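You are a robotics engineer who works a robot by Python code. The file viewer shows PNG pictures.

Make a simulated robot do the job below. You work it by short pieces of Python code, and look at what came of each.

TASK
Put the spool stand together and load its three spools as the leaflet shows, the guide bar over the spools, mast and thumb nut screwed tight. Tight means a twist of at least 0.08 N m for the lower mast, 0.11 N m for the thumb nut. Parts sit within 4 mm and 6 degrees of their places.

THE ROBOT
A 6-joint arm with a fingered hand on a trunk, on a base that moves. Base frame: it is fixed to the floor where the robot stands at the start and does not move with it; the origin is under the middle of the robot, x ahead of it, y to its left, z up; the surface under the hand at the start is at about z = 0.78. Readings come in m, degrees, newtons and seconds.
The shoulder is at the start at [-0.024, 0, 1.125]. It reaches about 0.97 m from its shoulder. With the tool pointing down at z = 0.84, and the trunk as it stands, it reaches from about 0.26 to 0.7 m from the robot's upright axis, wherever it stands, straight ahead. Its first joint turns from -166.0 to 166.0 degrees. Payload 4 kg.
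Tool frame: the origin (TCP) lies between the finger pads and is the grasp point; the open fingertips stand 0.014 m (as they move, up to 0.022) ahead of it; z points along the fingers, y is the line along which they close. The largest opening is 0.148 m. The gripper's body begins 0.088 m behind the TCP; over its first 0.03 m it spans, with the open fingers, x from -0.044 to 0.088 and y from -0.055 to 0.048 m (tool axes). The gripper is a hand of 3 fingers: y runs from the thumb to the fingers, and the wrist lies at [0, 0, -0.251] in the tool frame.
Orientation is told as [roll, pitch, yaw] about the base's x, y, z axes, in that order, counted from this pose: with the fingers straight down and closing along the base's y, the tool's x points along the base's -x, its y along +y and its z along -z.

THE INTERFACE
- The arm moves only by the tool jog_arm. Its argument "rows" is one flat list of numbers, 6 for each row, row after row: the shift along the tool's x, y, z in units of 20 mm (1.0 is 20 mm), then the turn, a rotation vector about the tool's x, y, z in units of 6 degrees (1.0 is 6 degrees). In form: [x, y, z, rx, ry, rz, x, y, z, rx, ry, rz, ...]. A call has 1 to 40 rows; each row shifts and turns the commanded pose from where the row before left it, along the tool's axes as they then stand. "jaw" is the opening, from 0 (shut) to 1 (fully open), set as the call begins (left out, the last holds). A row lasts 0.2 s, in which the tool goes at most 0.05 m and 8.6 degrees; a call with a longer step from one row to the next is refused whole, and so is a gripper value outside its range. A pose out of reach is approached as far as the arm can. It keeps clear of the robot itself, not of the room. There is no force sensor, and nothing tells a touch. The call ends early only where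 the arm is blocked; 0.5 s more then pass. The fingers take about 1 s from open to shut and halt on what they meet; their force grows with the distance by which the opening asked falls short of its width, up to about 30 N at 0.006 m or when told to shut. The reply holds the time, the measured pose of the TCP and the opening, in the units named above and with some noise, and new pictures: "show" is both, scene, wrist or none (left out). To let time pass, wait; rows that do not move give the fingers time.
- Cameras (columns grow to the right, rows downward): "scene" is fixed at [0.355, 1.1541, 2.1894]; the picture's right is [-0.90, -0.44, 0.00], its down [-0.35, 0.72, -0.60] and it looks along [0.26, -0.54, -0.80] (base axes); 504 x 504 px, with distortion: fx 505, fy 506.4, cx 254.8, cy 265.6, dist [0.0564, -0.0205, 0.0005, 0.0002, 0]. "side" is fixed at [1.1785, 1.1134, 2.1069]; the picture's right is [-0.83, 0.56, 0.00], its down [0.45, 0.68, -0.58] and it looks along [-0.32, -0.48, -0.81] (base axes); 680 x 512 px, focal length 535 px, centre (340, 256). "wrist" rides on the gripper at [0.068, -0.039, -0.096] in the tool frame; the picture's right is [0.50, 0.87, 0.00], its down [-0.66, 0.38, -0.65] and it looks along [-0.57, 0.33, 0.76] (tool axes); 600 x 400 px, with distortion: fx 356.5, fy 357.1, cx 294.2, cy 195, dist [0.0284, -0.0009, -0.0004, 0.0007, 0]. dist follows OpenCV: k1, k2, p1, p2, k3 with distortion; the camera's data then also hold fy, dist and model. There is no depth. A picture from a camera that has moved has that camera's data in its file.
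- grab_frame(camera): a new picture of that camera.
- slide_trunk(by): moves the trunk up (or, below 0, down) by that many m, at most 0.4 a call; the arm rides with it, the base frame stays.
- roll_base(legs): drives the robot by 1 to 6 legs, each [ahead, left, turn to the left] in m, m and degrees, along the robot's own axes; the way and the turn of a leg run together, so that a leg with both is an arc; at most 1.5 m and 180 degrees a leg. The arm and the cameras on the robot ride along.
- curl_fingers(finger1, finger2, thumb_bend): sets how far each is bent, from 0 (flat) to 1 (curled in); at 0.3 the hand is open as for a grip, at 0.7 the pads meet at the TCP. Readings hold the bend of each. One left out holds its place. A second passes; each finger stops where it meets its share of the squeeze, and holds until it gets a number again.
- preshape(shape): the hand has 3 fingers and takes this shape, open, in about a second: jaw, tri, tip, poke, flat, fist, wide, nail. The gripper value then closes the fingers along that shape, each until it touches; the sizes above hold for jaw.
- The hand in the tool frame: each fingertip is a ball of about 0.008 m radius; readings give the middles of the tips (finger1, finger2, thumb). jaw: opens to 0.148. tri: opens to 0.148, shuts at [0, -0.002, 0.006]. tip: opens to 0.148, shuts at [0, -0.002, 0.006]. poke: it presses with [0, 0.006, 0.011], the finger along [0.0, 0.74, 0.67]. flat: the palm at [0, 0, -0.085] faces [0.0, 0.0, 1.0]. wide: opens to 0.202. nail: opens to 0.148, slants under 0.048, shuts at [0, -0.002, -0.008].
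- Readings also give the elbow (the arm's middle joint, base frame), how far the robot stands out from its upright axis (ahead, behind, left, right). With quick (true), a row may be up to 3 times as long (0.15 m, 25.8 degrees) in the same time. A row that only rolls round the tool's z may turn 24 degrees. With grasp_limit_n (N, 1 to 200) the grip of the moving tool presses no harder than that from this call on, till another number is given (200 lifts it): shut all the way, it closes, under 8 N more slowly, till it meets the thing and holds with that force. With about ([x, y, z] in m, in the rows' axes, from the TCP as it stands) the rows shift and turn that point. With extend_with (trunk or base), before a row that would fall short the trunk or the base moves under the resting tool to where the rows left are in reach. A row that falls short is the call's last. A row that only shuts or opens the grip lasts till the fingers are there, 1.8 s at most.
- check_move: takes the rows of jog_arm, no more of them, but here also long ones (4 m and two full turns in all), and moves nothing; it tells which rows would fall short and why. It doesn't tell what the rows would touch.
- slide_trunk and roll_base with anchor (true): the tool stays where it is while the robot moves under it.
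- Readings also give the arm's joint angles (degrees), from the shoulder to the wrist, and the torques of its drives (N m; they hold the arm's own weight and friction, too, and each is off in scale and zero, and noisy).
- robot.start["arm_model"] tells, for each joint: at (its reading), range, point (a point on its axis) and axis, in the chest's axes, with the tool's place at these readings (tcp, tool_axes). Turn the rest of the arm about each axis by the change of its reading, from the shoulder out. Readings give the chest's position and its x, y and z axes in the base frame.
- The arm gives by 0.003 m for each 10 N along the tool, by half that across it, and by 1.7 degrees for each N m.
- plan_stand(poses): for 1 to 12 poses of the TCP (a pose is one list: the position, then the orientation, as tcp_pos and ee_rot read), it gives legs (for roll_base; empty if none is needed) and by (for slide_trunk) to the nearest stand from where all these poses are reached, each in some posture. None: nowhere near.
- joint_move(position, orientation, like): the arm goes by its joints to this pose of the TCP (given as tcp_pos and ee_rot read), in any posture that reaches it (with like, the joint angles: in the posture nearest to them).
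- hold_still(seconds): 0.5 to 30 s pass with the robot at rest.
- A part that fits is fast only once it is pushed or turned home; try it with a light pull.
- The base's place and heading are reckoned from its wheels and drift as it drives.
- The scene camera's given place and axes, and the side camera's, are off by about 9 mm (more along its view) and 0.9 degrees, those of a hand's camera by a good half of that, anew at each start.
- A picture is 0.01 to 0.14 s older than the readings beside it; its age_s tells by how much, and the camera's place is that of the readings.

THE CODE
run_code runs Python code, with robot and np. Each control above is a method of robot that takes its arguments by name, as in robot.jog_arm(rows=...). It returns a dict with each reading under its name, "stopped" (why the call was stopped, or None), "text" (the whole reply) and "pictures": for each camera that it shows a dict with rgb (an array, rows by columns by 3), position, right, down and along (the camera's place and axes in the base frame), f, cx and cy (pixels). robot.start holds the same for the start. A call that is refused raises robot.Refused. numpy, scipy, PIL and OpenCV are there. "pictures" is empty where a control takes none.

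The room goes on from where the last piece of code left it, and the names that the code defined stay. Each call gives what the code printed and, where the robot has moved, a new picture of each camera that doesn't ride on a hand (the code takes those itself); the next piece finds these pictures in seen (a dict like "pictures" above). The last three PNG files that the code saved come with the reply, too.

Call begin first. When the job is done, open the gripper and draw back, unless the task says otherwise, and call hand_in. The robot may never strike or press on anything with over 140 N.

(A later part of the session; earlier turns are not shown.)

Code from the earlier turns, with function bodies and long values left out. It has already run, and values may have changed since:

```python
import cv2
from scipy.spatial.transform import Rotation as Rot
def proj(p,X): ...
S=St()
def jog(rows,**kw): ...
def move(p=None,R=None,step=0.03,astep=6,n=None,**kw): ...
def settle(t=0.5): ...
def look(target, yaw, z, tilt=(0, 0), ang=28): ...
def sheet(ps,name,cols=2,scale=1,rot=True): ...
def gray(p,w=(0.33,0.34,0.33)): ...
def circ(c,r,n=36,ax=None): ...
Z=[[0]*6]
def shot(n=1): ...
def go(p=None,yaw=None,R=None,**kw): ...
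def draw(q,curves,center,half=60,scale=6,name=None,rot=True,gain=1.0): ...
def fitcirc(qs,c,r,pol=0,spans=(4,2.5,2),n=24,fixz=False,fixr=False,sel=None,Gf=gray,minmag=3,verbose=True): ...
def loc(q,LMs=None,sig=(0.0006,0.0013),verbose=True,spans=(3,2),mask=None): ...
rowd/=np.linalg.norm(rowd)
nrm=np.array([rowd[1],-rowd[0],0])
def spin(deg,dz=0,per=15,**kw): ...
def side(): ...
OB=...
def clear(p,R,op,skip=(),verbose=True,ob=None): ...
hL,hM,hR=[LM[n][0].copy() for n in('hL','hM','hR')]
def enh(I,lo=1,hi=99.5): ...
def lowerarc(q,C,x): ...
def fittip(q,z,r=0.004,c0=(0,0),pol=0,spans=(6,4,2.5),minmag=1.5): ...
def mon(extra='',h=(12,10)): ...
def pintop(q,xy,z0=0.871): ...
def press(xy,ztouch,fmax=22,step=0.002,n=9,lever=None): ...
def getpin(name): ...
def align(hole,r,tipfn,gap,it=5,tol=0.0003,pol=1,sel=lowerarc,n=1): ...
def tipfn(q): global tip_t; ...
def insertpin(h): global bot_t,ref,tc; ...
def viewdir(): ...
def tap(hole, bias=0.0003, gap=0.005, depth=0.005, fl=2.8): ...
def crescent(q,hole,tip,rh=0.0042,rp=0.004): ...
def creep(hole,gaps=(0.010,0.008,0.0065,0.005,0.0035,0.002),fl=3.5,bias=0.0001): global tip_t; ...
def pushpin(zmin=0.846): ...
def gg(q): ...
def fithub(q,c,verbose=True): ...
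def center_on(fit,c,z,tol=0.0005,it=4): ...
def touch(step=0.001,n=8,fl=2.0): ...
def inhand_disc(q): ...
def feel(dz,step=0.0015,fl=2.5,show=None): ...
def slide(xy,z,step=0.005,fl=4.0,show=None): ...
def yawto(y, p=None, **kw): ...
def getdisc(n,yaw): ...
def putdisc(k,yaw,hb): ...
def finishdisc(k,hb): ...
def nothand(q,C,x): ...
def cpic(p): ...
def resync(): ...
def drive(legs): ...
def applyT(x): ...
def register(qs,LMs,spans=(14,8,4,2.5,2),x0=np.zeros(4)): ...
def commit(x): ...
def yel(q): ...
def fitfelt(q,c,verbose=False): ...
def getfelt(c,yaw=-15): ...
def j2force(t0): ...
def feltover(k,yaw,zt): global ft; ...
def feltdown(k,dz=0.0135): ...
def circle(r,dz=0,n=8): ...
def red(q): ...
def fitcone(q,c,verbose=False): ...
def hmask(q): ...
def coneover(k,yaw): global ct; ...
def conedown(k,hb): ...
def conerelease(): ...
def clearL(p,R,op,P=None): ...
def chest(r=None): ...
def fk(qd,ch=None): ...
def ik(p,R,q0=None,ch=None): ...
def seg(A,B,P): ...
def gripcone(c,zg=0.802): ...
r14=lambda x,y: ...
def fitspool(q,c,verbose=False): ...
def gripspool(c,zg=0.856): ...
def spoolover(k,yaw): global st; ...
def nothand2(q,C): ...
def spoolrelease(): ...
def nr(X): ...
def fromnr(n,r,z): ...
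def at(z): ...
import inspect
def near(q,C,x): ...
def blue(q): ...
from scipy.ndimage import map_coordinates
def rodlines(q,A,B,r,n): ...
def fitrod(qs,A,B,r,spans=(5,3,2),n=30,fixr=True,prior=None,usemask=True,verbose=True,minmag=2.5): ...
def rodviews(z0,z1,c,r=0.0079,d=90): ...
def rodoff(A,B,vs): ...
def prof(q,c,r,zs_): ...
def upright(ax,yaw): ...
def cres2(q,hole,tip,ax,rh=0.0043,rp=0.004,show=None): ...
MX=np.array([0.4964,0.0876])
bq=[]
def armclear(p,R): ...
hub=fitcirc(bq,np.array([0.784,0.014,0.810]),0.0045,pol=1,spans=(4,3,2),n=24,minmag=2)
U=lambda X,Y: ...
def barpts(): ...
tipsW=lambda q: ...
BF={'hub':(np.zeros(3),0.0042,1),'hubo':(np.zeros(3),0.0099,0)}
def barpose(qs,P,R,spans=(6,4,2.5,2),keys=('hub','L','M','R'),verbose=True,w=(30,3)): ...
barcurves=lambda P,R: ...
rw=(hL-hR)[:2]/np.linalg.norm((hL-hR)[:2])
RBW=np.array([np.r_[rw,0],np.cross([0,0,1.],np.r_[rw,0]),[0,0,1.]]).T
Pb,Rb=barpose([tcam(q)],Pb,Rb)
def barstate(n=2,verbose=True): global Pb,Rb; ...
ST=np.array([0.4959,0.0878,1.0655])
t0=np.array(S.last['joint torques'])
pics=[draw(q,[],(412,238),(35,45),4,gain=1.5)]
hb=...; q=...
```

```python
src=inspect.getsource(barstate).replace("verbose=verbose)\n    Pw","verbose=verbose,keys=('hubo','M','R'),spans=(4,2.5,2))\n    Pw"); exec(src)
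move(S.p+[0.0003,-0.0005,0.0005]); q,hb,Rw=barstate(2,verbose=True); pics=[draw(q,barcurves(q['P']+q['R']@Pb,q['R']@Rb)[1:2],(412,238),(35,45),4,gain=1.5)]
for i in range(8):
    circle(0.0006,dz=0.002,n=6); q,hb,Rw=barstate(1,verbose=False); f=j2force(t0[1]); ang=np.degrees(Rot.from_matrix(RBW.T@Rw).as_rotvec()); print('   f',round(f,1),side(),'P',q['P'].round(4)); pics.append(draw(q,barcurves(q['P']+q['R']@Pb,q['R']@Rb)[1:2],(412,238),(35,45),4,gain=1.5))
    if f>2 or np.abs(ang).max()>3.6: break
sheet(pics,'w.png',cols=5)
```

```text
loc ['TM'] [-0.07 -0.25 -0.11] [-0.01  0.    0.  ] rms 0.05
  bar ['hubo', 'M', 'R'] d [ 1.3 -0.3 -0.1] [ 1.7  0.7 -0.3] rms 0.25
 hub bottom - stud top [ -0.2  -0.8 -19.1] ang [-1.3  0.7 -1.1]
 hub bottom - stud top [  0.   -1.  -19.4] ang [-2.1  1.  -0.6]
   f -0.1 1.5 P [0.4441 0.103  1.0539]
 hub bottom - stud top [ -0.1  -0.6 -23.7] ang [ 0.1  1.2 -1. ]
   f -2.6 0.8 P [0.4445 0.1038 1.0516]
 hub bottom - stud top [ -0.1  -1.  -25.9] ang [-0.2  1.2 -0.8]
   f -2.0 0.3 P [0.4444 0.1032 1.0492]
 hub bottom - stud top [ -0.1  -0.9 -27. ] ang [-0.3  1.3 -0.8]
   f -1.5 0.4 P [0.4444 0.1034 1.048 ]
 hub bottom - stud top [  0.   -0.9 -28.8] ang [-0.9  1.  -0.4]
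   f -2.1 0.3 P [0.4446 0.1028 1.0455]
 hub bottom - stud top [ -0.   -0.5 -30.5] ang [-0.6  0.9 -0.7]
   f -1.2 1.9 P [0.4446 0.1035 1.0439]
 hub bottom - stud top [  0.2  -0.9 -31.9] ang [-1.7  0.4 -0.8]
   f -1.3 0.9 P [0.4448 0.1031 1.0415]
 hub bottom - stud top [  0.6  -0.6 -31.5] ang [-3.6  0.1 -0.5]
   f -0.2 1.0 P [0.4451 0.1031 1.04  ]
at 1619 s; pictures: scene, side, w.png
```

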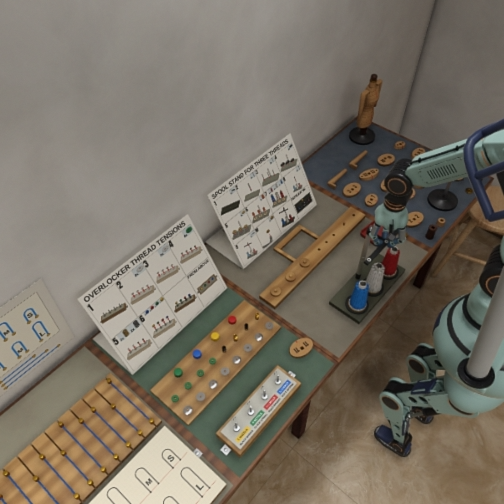

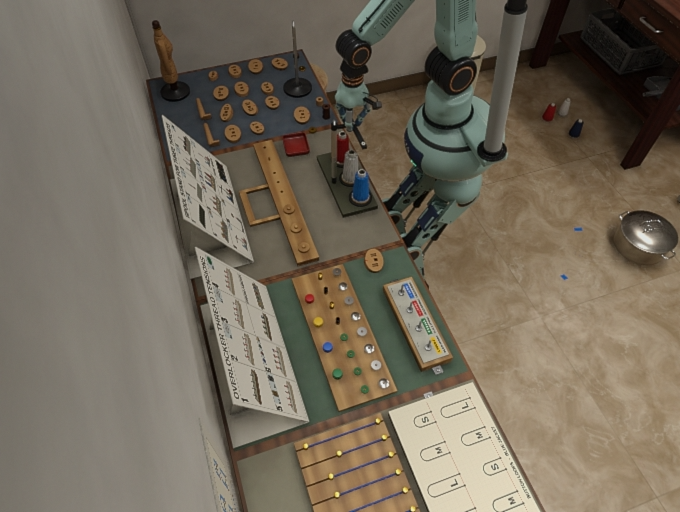

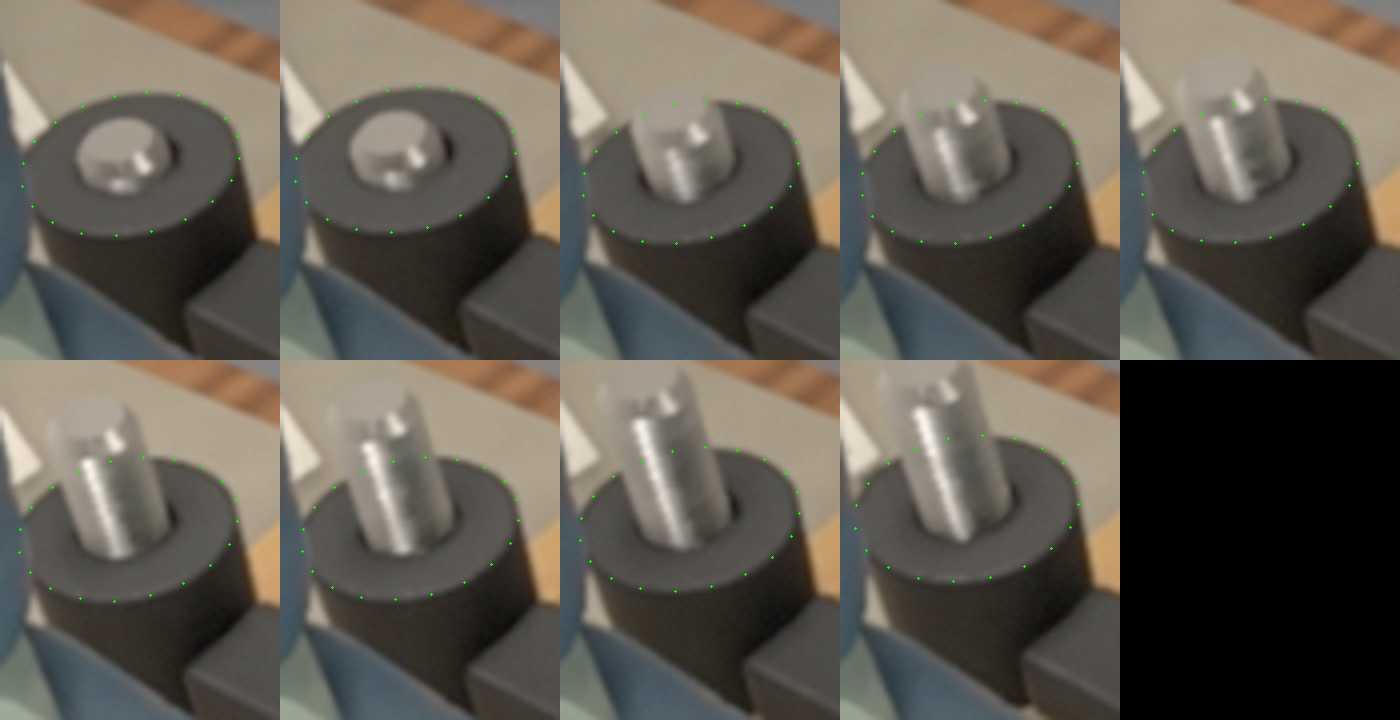

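```python
for dz in(-0.003,-0.0005,0.0012,0.0012,-0.0015):
    circle(0.0006,dz=dz,n=6); q,hb,Rw=barstate(2,verbose=False); print('   f',round(j2force(t0[1]),1),side(),'P',q['P'].round(4))
draw(q,barcurves(q['P']+q['R']@Pb,q['R']@Rb)[1:],(300,200),(300,200),2,'w.png',gain=1.3)
```

```text
hub bottom - stud top [  1.   -0.7 -31.7] ang [-1.5  1.  -0.5]
   f -2.5 0.2 P [0.4452 0.1033 1.0424]
 hub bottom - stud top [  0.8  -0.5 -31.1] ang [-1.1  0.7 -0.4]
   f -2.2 0.1 P [0.4451 0.103  1.0428]
 hub bottom - stud top [  0.   -1.1 -32.5] ang [-1.6  0.6 -0.8]
   f -1.1 1.4 P [0.4443 0.103  1.0412]
 hub bottom - stud top [  0.8  -1.3 -31.5] ang [-3.7  0.9 -0.2]
   f -1.7 0.1 P [0.4453 0.1022 1.0401]
 hub bottom - stud top [  0.6  -0.5 -31.2] ang [-1.6  1.1 -0.6]
   f -2.2 0.3 P [0.4452 0.1034 1.0423]
at 1631 s; pictures: scene, side, w.png
```

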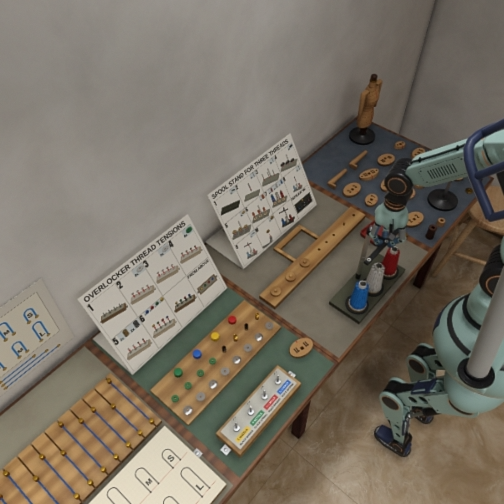

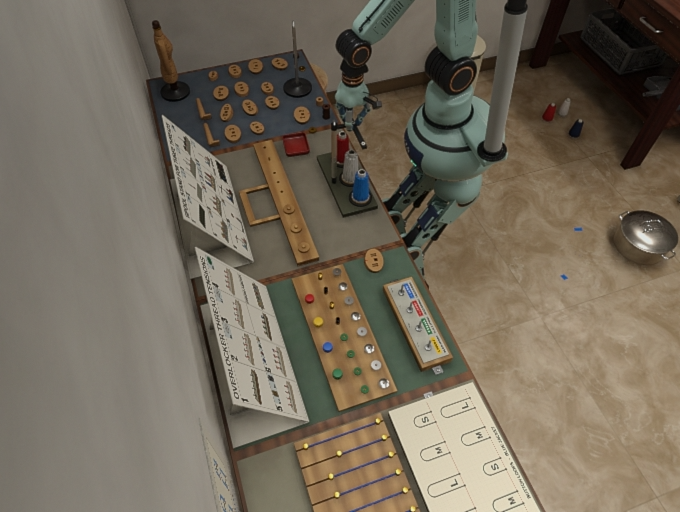

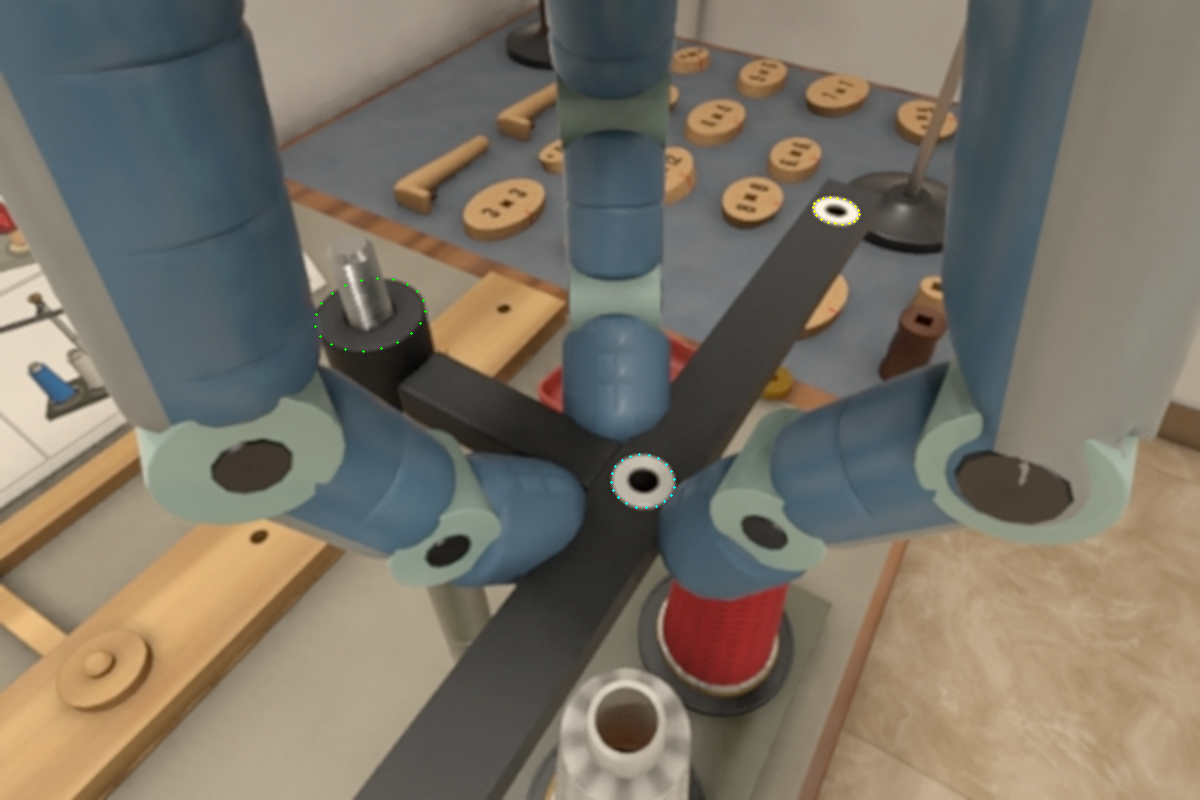

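```python
jog(Z*4,jaw=0.24); q,hb,Rw=barstate(2,verbose=False)
move(S.p+[0,0,0.02],step=0.005); move(S.p+[0,0,0.07],step=0.015); jog(Z*3,jaw=1.0); resync()
PW,RW=hb+Rw[:,2]*0.016,Rw
bs=[]
for yaw,z,ang in((-105,1.13,30),(-45,1.15,25),(15,1.13,30)):
    p,R=look(np.array([0.455,0.10,1.04]),yaw,z,ang=ang); print(ik(p,R)[0].round()); yawto(yaw,p,step=0.02); settle(); bs.append(loc(shot(3)))
def barreport(P,R):
    print('hub top',P.round(4),'ang',np.degrees(Rot.from_matrix(RBW.T@R).as_rotvec()).round(2))
    for k,hh in zip('LMR',(hL,hM,hR)):
        w=P+R@BF[k][0]; print('  eye',k,'off (n,row) mm',round((w-hh)[:2]@nrm[:2]*1000,1),round((w-hh)[:2]@rowd[:2]*1000,1),'z',w[2].round(4))
PW,RW=barpose(bs,PW,RW,keys=('hubo','L','M','R')); barreport(PW,RW)
sheet([draw(j,barcurves(PW,RW)[1:],(300,200),(300,200),1,gain=1.3) for j in bs],'w.png',cols=2)
```

```text
hub bottom - stud top [  1.1  -0.4 -30.5] ang [-4.2 -0.3 -1. ]
[-13. -12.   0. 122.  -2.  63.  13.]
  loc ['TR', 'TM'] [0.91 0.47 0.08] [ 0.01 -0.03  0.  ] rms 0.19
[ -8. -14.   0. 120.  -1.  67. -52.]
  no landmarks
[  -4.  -13.    0.  122.   -1.   63. -117.]
  loc ['TM'] [ 0.36 -0.03  0.08] [-0.   -0.02 -0.  ] rms 0.28
  bar ['hubo', 'M', 'R', 'hubo', 'L', 'M', 'R', 'hubo', 'L', 'M'] d [-0.4  0.3 -0.6] [-0.2 -0.1 -0.1] rms 0.56
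hub top [0.4954 0.0879 1.0504] ang [-4.36 -0.18 -1.06]
  eye L off (n,row) mm 0.8 1.6 z 1.0382
  eye M off (n,row) mm -0.7 1.5 z 1.0377
  eye R off (n,row) mm -2.6 1.5 z 1.0378
at 1644 s; pictures: scene, side, w.png
```

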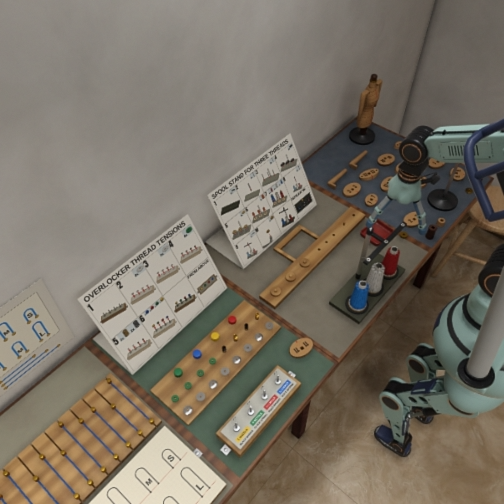

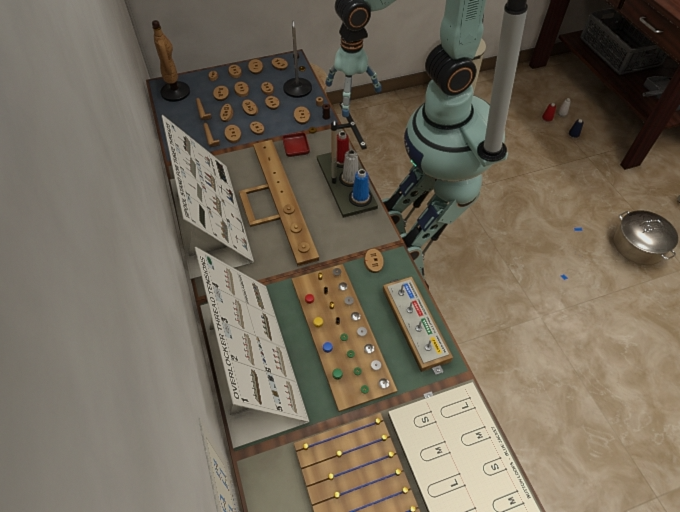

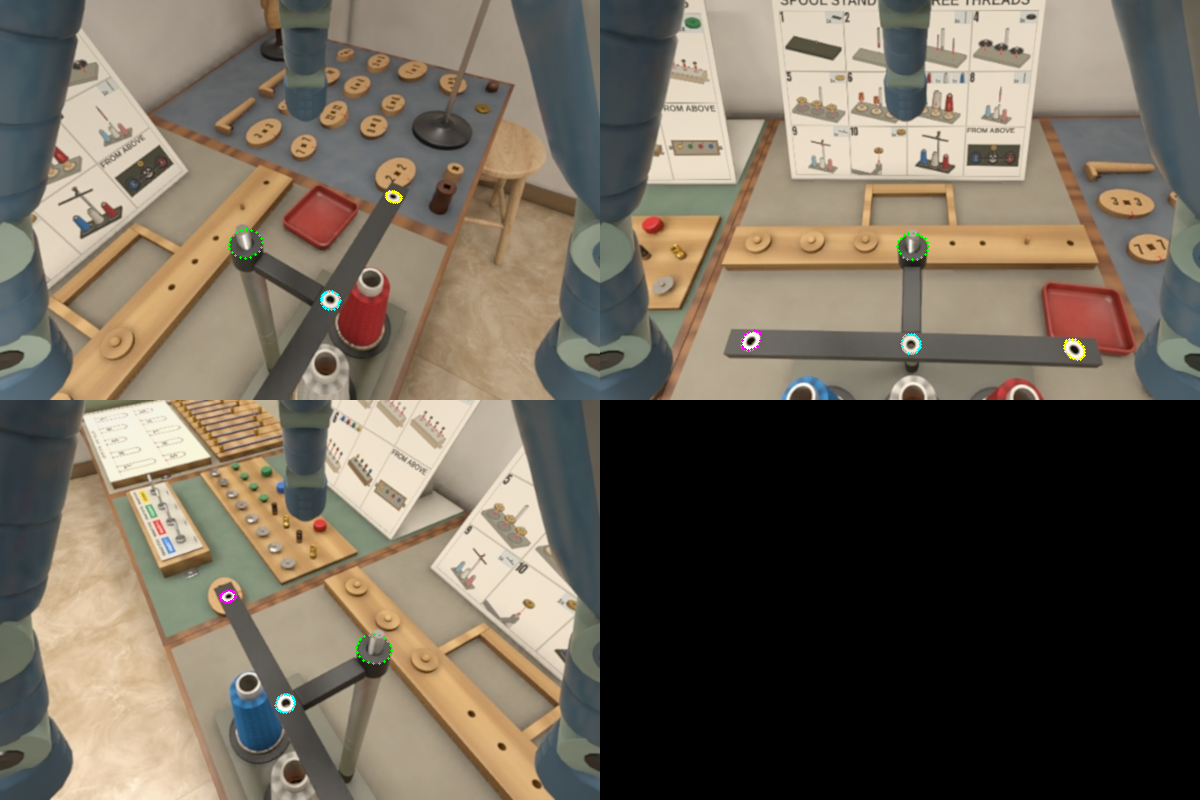

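```python
ims_=[]
for j in bq[1:]:
    ims_.append(draw(j,[circ(hub[:3]-[0,0,0.016],0.0099,24),circ(hub[:3]-[0,0,0.018],0.0099,24),circ(hub[:3]-[0,0,0.020],0.0099,24)],hub[:3]-[0,0,0.008],(30,30),8,gain=1.8))
for j in (bs[0],bs[2]):
    ims_.append(draw(j,[PW+circ([0,0,-0.016],0.0099,24)@RW.T,PW+circ([0,0,-0.018],0.0099,24)@RW.T,PW+circ([0,0,-0.020],0.0099,24)@RW.T],PW-[0,0,0.008],(30,30),8,gain=1.8))
sheet(ims_,'w.png',cols=4)
```

```text
at 1644 s; pictures: w.png
```

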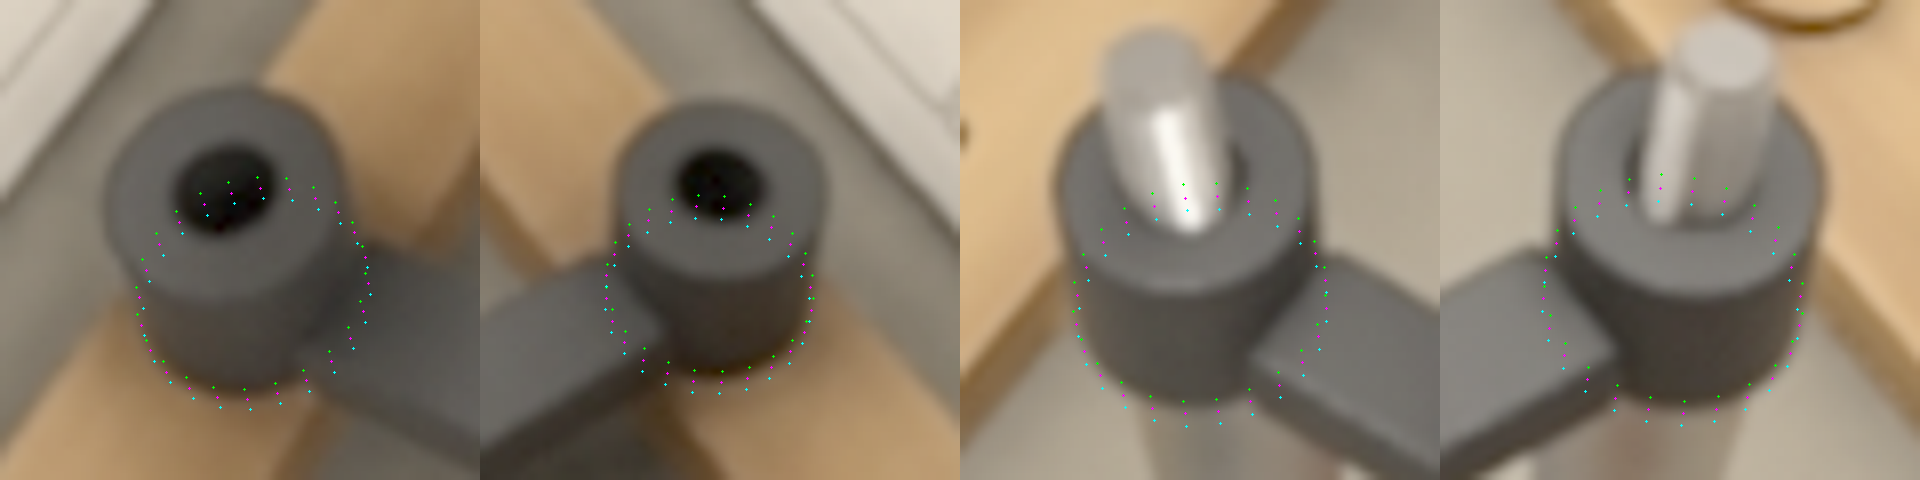

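```python
stf=fitcirc(bs,ST,0.003,pol=0,spans=(3,2),n=20,minmag=2)
OB['stud']=(MX,0.004,0.004,1.03,1.066)
yawto(-45.2,np.r_[MX,1.12],step=0.02); jog(Z*3,jaw=0.24)
go(np.r_[MX,1.085],step=0.01); settle(); q=loc(shot(3))
hh=fitcirc([q],np.r_[MX,1.0504],0.0099,pol=0,spans=(5,3,2),fixz=True,fixr=True,n=36)
s2=fitcirc([q],np.r_[MX,stf[2]],0.003,pol=0,spans=(5,3,2),fixz=True,fixr=True,n=24,minmag=2); print(q['P'])
draw(q,[circ(hh[:3],0.0099),circ(s2[:3],0.003,12)],(300,170),(150,150),3,'w.png',gain=1.3)
```

```text
circle [0.4961 0.0879 1.0644 0.0032] rms px 0.72 n 59
  no landmarks
  circle [0.4952 0.0871 1.0504 0.0099] rms px 0.49 n 33
  circle [0.4961 0.0869 1.0644 0.003 ] rms px 0.31 n 23
[0.4931 0.0902 1.0853]
at 1650 s; pictures: scene, side, w.png
```

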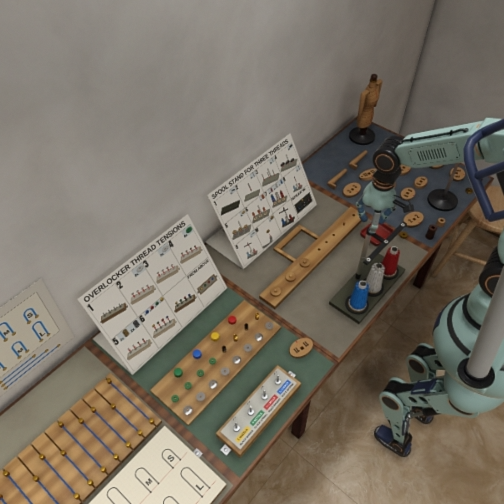

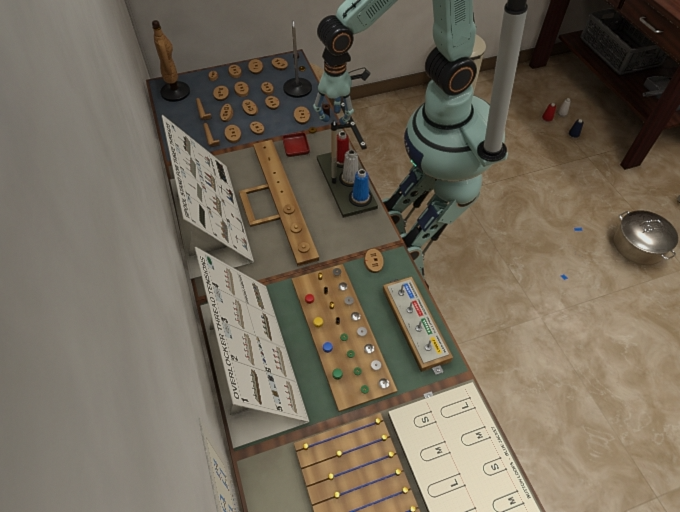

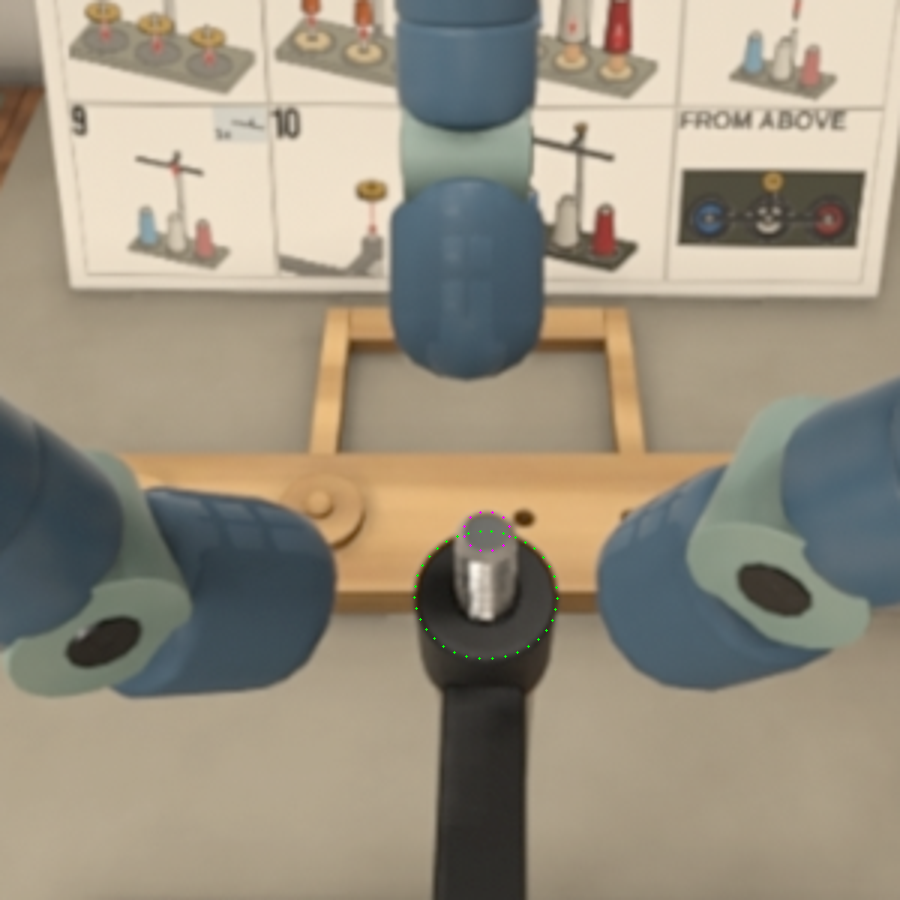

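```python
ST=np.array([0.4961,0.0877,1.0644])
def fitstud(q,c): 
    h=fitcirc([q],np.r_[c[:2],1.0504],0.0099,pol=0,spans=(6,4,2.5),fixz=True,fixr=True,n=36,verbose=False)[:3]; return h+[0.0003,0,0]
S.off=q['P']-S.p
q,h=center_on(fitstud,hh[:3]+[0.0005,0,0],1.075,tol=0.0005)
go(np.r_[(S.p+S.off)[:2],1.0515],step=0.006); settle(); a=shot(2); h=fitstud(a,h); print('off',((h-a['P'])*1000).round(1))
e=h-a['P']
if np.abs(e[:2]).max()>0.0006: move(S.p+np.r_[e[:2]*0.8,0]); settle(); a=shot(2); h=fitstud(a,h); print('off',((h-a['P'])*1000).round(1))
t0=np.array(S.last['joint torques']); jog(Z*4,jaw=0,grasp_limit_n=10); settle(); b=shot(2); print(S.last['opening'],S.last['fingertips'],side())
pics=[a,b]
sheet([draw(j,[],(294,130),(90,130),3,gain=1.5) for j in pics],'w.png',cols=4)
```

```text
err [-0.   0.   0.6]
off [-0.4  0.2 -0.7]
0.0146 [[0.0141, 0.0078, 0.0055], [-0.0138, 0.0081, 0.0064], [0.0004, -0.0148, 0.0062]] 0.6
at 1655 s; pictures: scene, side
```

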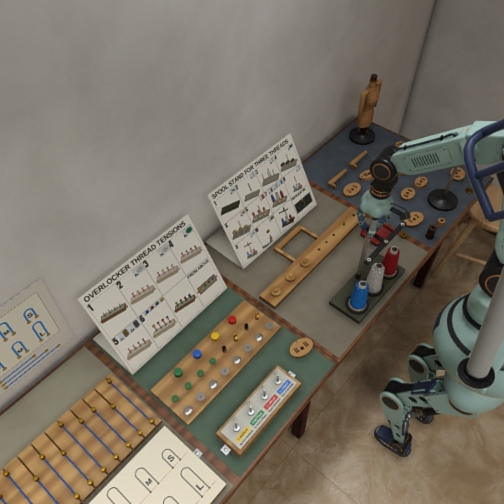

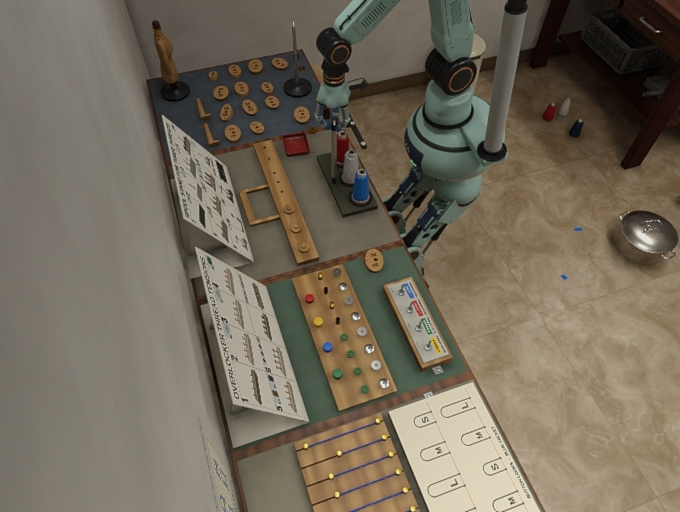

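```python
def armang(q,z=1.0412):
    Gq=gray(q); out=[]
    for sg in(1,-1):
        pts=[]
        for d in np.linspace(0.022,0.044,12):
            s=np.linspace(0.003,0.009,61); P=np.r_[MX,z]-np.r_[nrm[:2],0]*d+sg*s[:,None]*np.r_[rw,0]; uv=proj(q,P)
            if uv[:,1].min()<2: continue
            V=map_coordinates(Gq,[uv[:,1],uv[:,0]],order=1); g=V[6:]-V[:-6]; w=np.maximum(g-0.7*g.max(),0); pts.append((d,sg*(w*s[3:-3]).sum()/w.sum()))
        out.append(np.array(pts))
    n=min(len(o) for o in out); m=(out[0][:n,1]+out[1][:n,1])/2; k=np.polyfit(out[0][:n,0],m,1); return round(-np.degrees(k[0]),2),round(k[1]*1000,1),round(float(np.mean(out[0][:n,1]-out[1][:n,1]))*1000,1)
print(armang(a),armang(b))
spin(-1.3); settle(); c=shot(2); print(armang(c)); pics=[a,b,c]
t0=np.array(S.last['joint torques'])
for i in range(5):
    move(S.p-[0,0,0.0012]); settle(); c=shot(2); f=j2force(t0[1]); print(round(f,1),side(),c['P'].round(4),armang(c))
    if f>8: break
pics.append(c)
sheet([draw(j,[],(294,130),(70,130),3,gain=1.5) for j in pics],'w.png',cols=4)
```

```text
(np.float64(-1.09), np.float64(-0.2), 11.6) (np.float64(-0.2), np.float64(0.0), 11.5)
(np.float64(0.53), np.float64(0.0), 11.6)
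2.7 1.0 [0.4956 0.0875 1.0508] (np.float64(0.57), np.float64(-0.3), 11.6)
5.0 0.3 [0.4966 0.0876 1.0497] (np.float64(0.63), np.float64(-0.0), 11.7)
6.0 0.7 [0.4974 0.0875 1.0497] (np.float64(0.54), np.float64(0.2), 11.8)
8.9 0.9 [0.4975 0.0875 1.0489] (np.float64(0.51), np.float64(0.2), 11.7)
at 1660 s; pictures: scene, side, w.png
```

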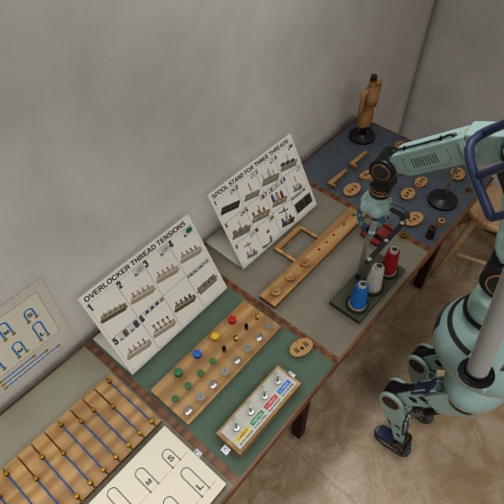

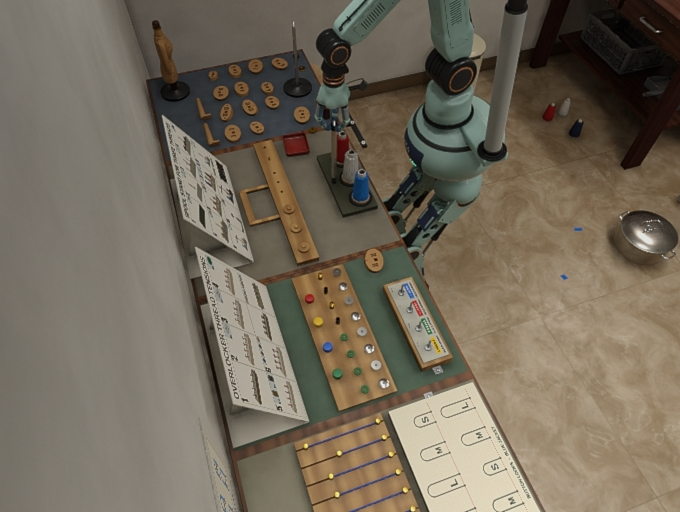

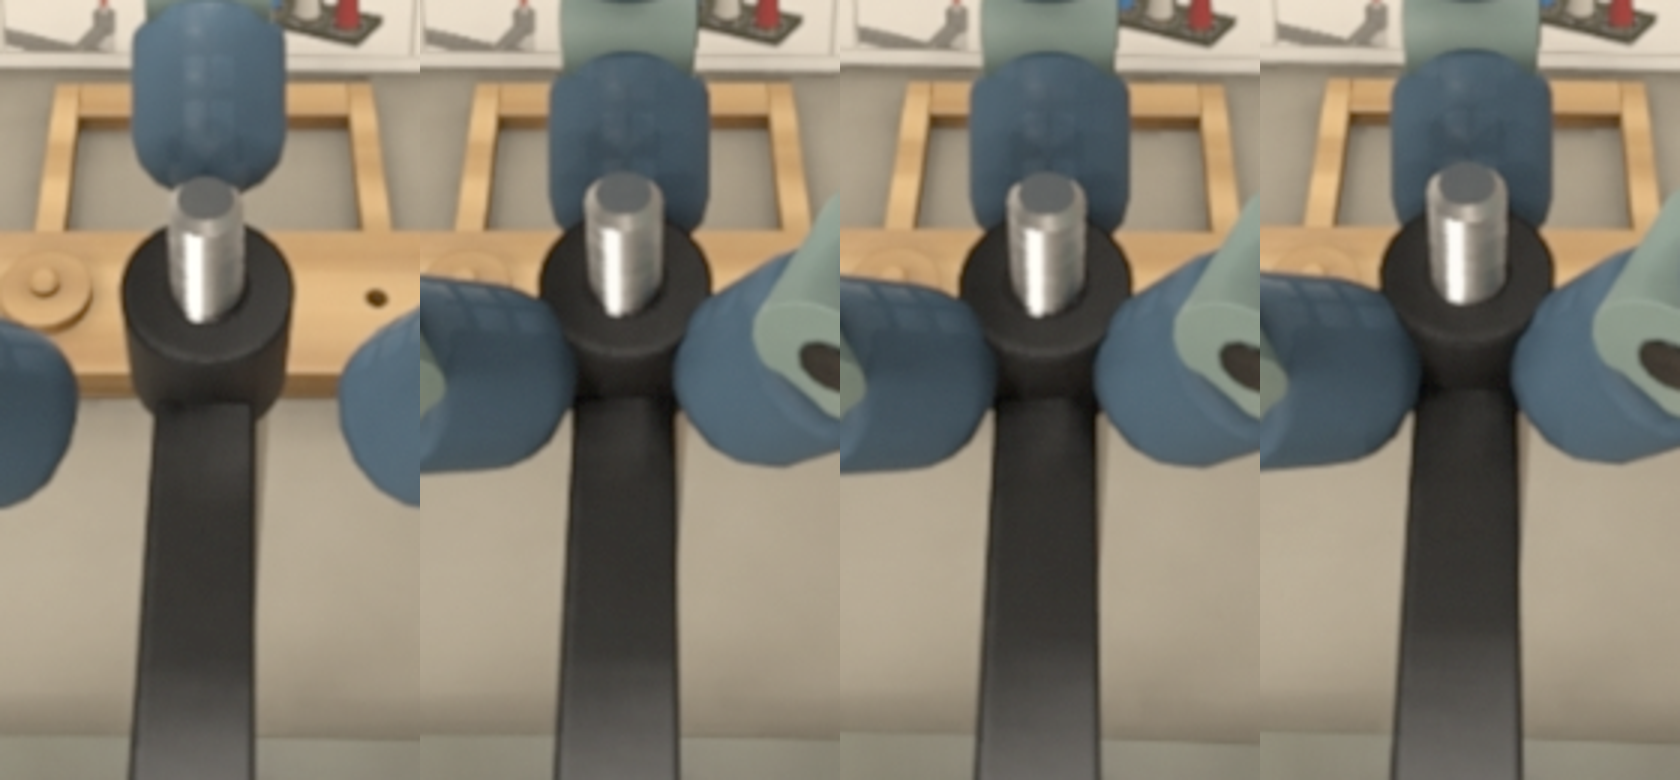

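```python
for i in range(2):
    move(S.p-[0,0,0.0012]); settle(); c=shot(2); f=j2force(t0[1]); print(round(f,1),side(),c['P'].round(4),armang(c),S.last['fingertips'])
    if f>12: break
move(S.p+[0,0,0.004],step=0.002); jog(Z*3,jaw=0.26); settle(); c=shot(2); print(armang(c))
move(S.p+[0,0,0.025],step=0.006); move(S.p+[0,0,0.05],step=0.015); jog(Z*3,jaw=1.0)
def barcheck(views=((-45,1.15,25),(15,1.13,30),(-105,1.13,30)),keys=('hubo','L','M','R')):
    global PW,RW,bs
    bs=[]
    for yaw,z,ang in views:
        p,R=look(np.array([0.455,0.10,1.04]),yaw,z,ang=ang); yawto(yaw,p,step=0.02); settle(); bs.append(loc(shot(3),verbose=False))
    PW,RW=barpose(bs,PW,RW,keys=keys,spans=(9,6,4,2.5,2)); barreport(PW,RW)
    sheet([draw(j,barcurves(PW,RW)[1:],(300,200),(300,200),1,gain=1.3) for j in bs],'w.png',cols=2)
barcheck()
```

```text
9.1 1.2 [0.4967 0.0867 1.0495] (np.float64(0.4), np.float64(-0.6), 11.8) [[0.0131, 0.008, 0.0056], [-0.0145, 0.0064, 0.0046], [0.0004, -0.0148, 0.0062]]
12.3 0.6 [0.4958 0.0866 1.0491] (np.float64(0.47), np.float64(-1.0), 11.8) [[0.0131, 0.008, 0.0056], [-0.0132, 0.0085, 0.0049], [0.0004, -0.0148, 0.0062]]
(np.float64(0.65), np.float64(0.4), 11.6)
  bar ['hubo', 'L', 'M', 'R', 'hubo', 'L', 'M', 'hubo', 'M', 'R'] d [ 0.1 -0.3  0.2] [0.1 0.2 1.9] rms 0.55
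hub top [0.4955 0.0875 1.0506] ang [-4.17 -0.26  0.79]
  eye L off (n,row) mm -2.0 -0.6 z 1.0387
  eye M off (n,row) mm -0.6 -0.7 z 1.0382
  eye R off (n,row) mm 0.5 -0.7 z 1.0382
at 1677 s; pictures: scene, side, w.png
```

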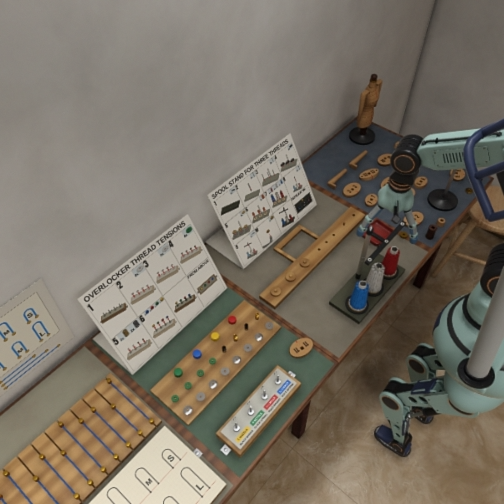

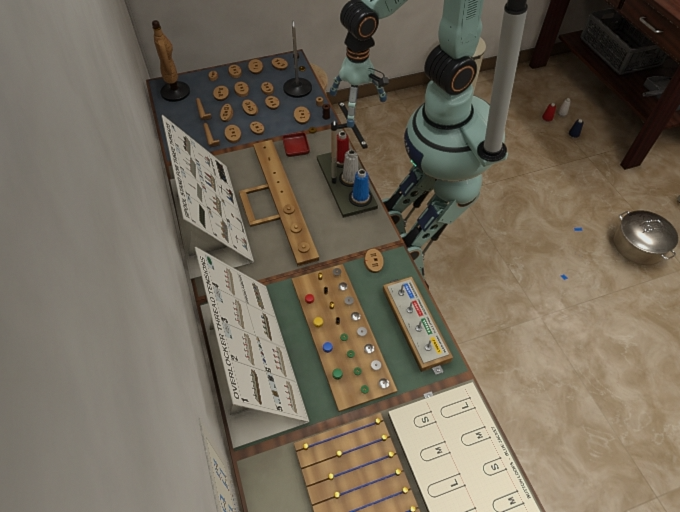

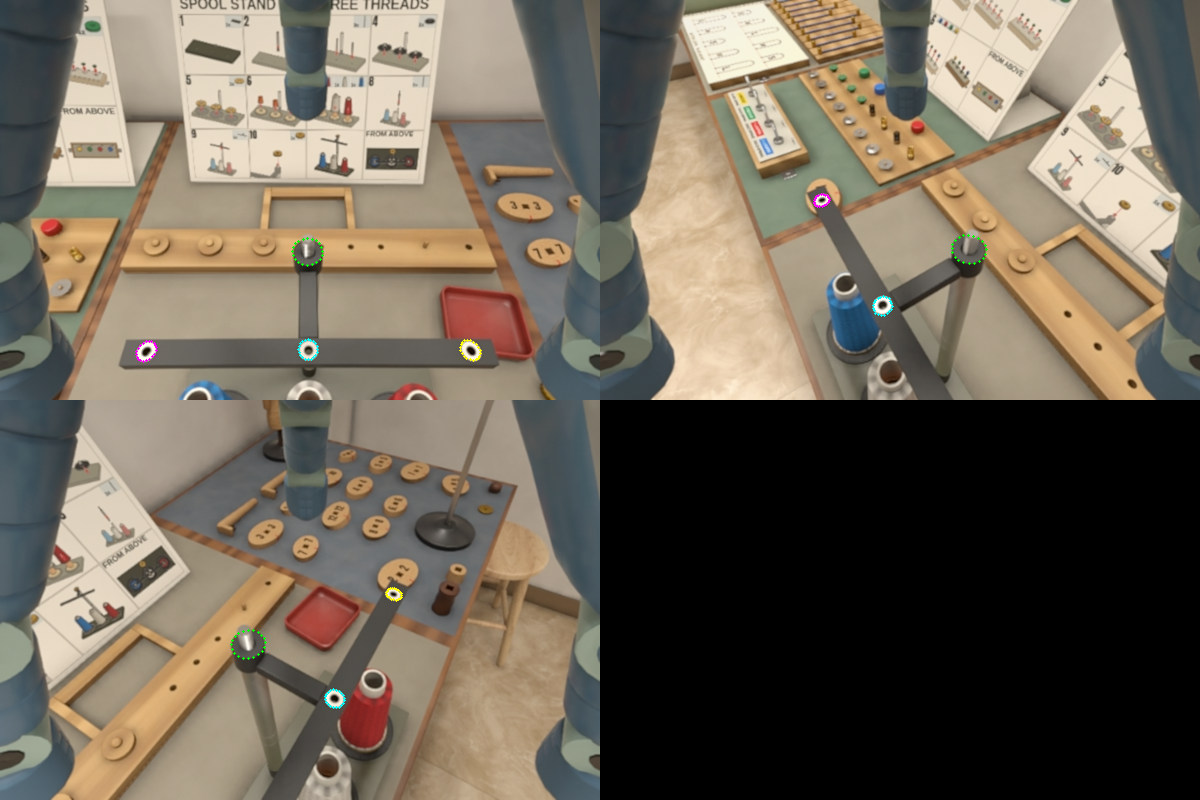

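```python
NU=np.array([0.409,-0.185,0.789])
OB['barR']=(np.array([0.412,0.001]),0.012,0.012,1.03,1.045); OB['pole']=(np.array([0.325,-0.424]),0.008,0.008,0.78,1.063); OB['brown']=(np.array([0.32,-0.23]),0.015,0.015,0.78,0.83)
go([0.43,-0.17,1.13],step=0.03)
nq=[]
for yaw,z,ang in((-105,0.87,32),(-45,0.87,32),(-165,0.87,32)):
    p,R=look(NU,yaw,z,ang=ang); print(ik(p,R)[0].round(),end=''); clear(p,R,0.148)
    yawto(yaw,p,step=0.025); settle(); nq.append(shot(3))
sheet([draw(j,[NU],(300,200),(300,200),1,gain=1.2) for j in nq],'w.png',cols=2)
sheet([draw(j,[],NU,(45,45),7,gain=1.3) for j in nq],'w2.png',cols=3)
```

```text
[ 31.  27.   0. 122.   9.  25. -40.]  clear mm {}
[  36.   28.    0.  121.   10.   26. -105.]  clear mm {'brown': 26}
[ 29.  29.   0. 116.   8.  28.  23.]  clear mm {}
at 1689 s; pictures: scene, side, w.png, w2.png
```

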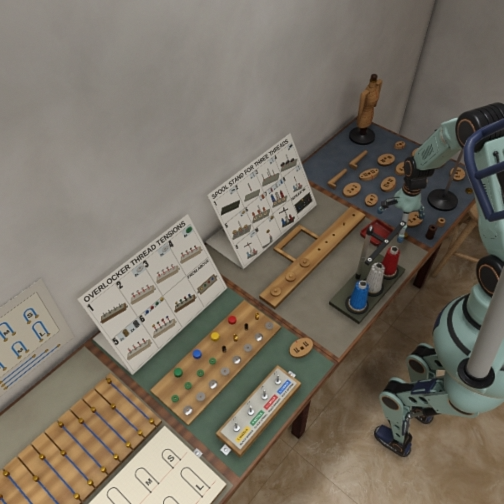

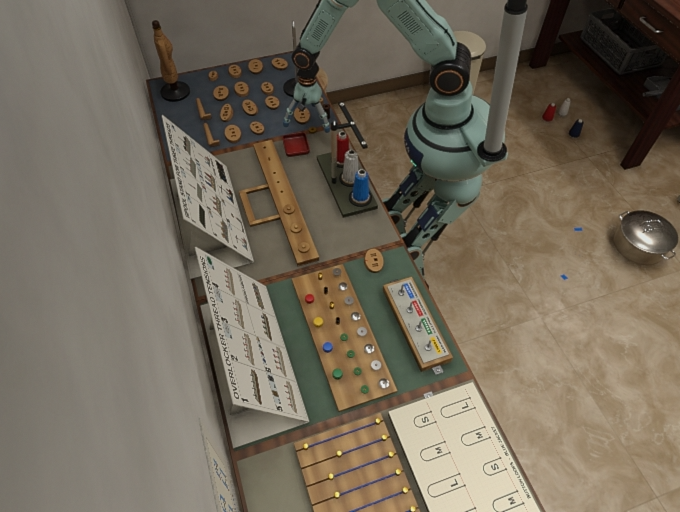

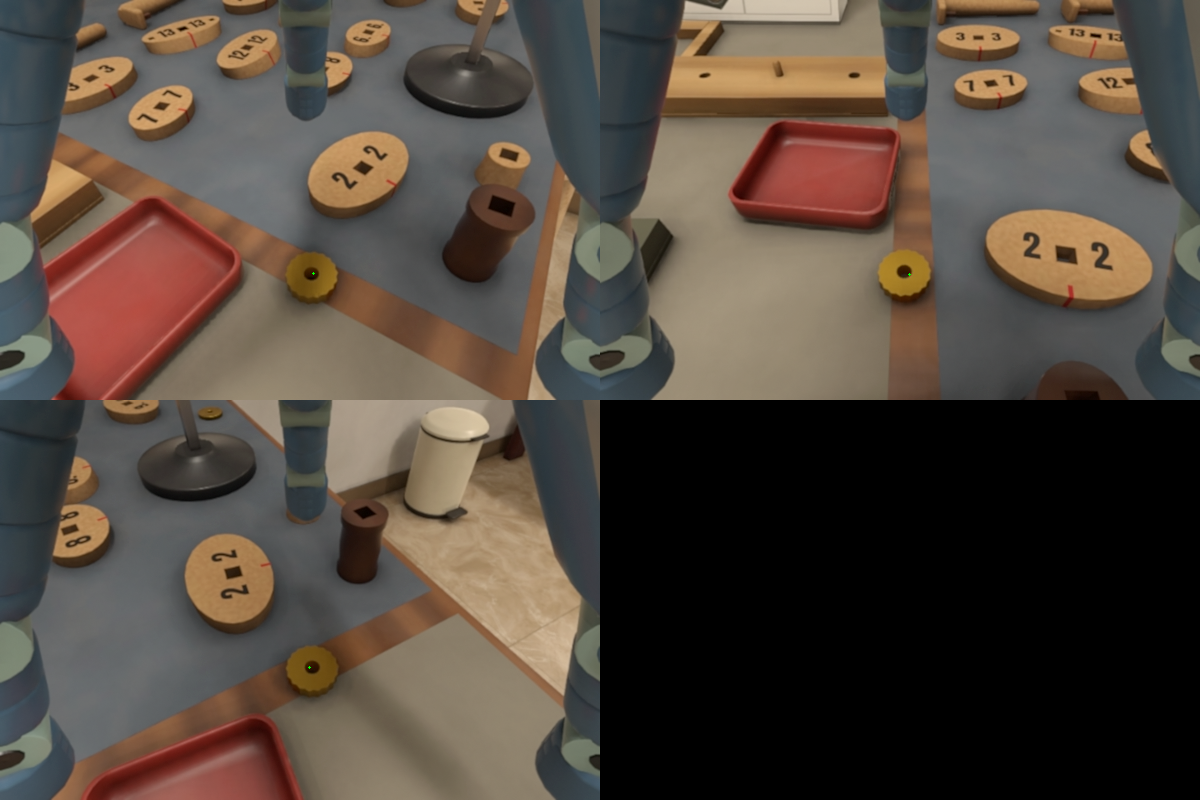

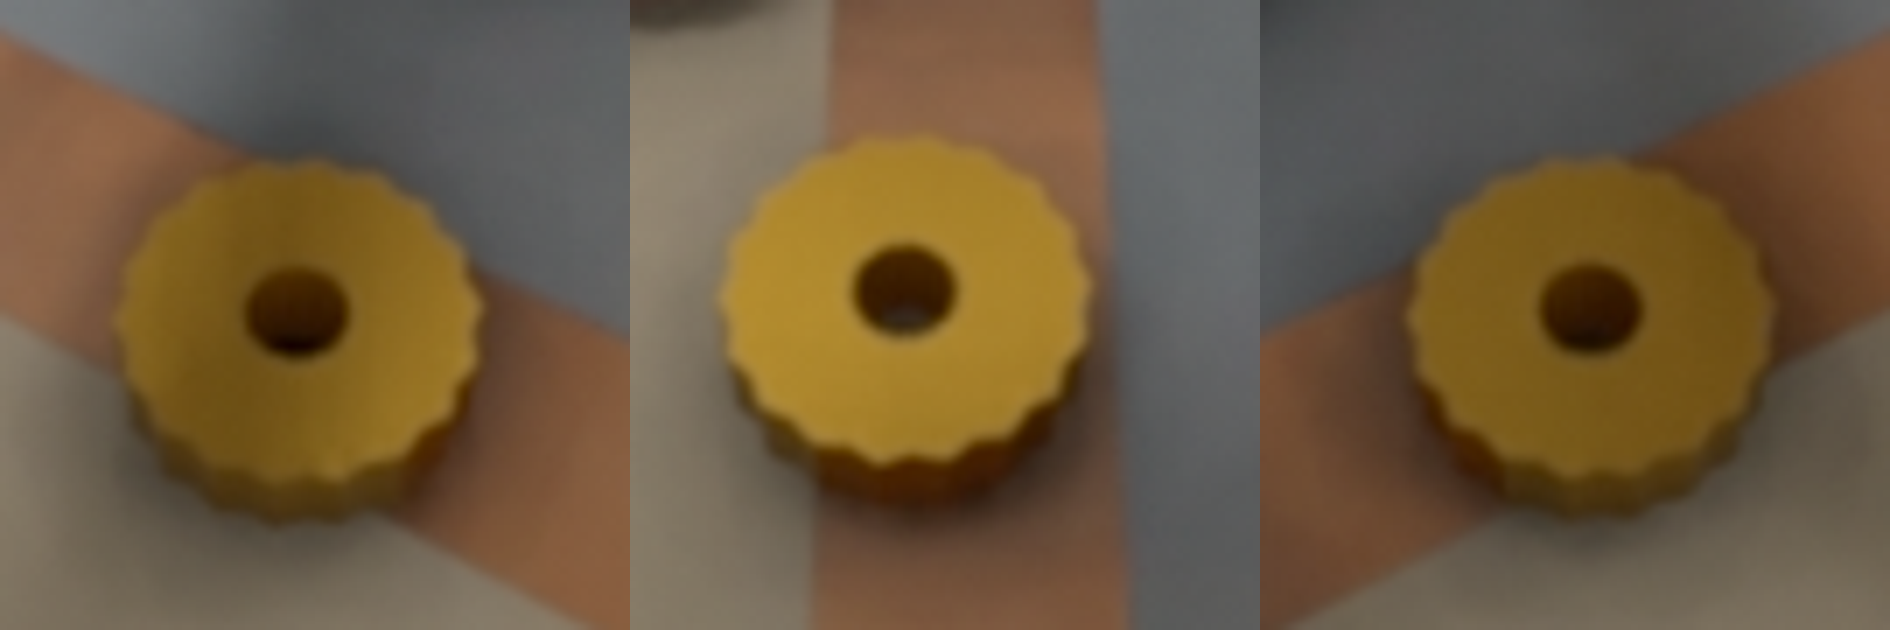

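```python
n1=fitcirc(nq,np.r_[0.4105,-0.1842,0.789],0.0042,pol=1,spans=(5,3,2),n=24)
def yel(q): a=cv2.GaussianBlur(q['rgb'].astype(np.float32),(0,0),0.7).astype(float); return a[...,1]-a[...,2]
n2=fitcirc(nq,n1[:3],0.0145,pol=-1,spans=(4,3,2),n=72,fixz=True,Gf=yel)
sheet([draw(j,[circ(n1[:3],n1[3],16),circ(n2[:3],n2[3],36),circ(np.r_[n1[:2],0.7803],n2[3],36)],n1[:3],(45,45),7,gain=1.3) for j in nq],'w2.png',cols=3)
```

```text
circle [ 0.4094 -0.1821  0.793   0.0041] rms px 0.33 n 72
  circle [ 0.4094 -0.182   0.793   0.0141] rms px 0.4 n 216
at 1689 s; pictures: w2.png
```

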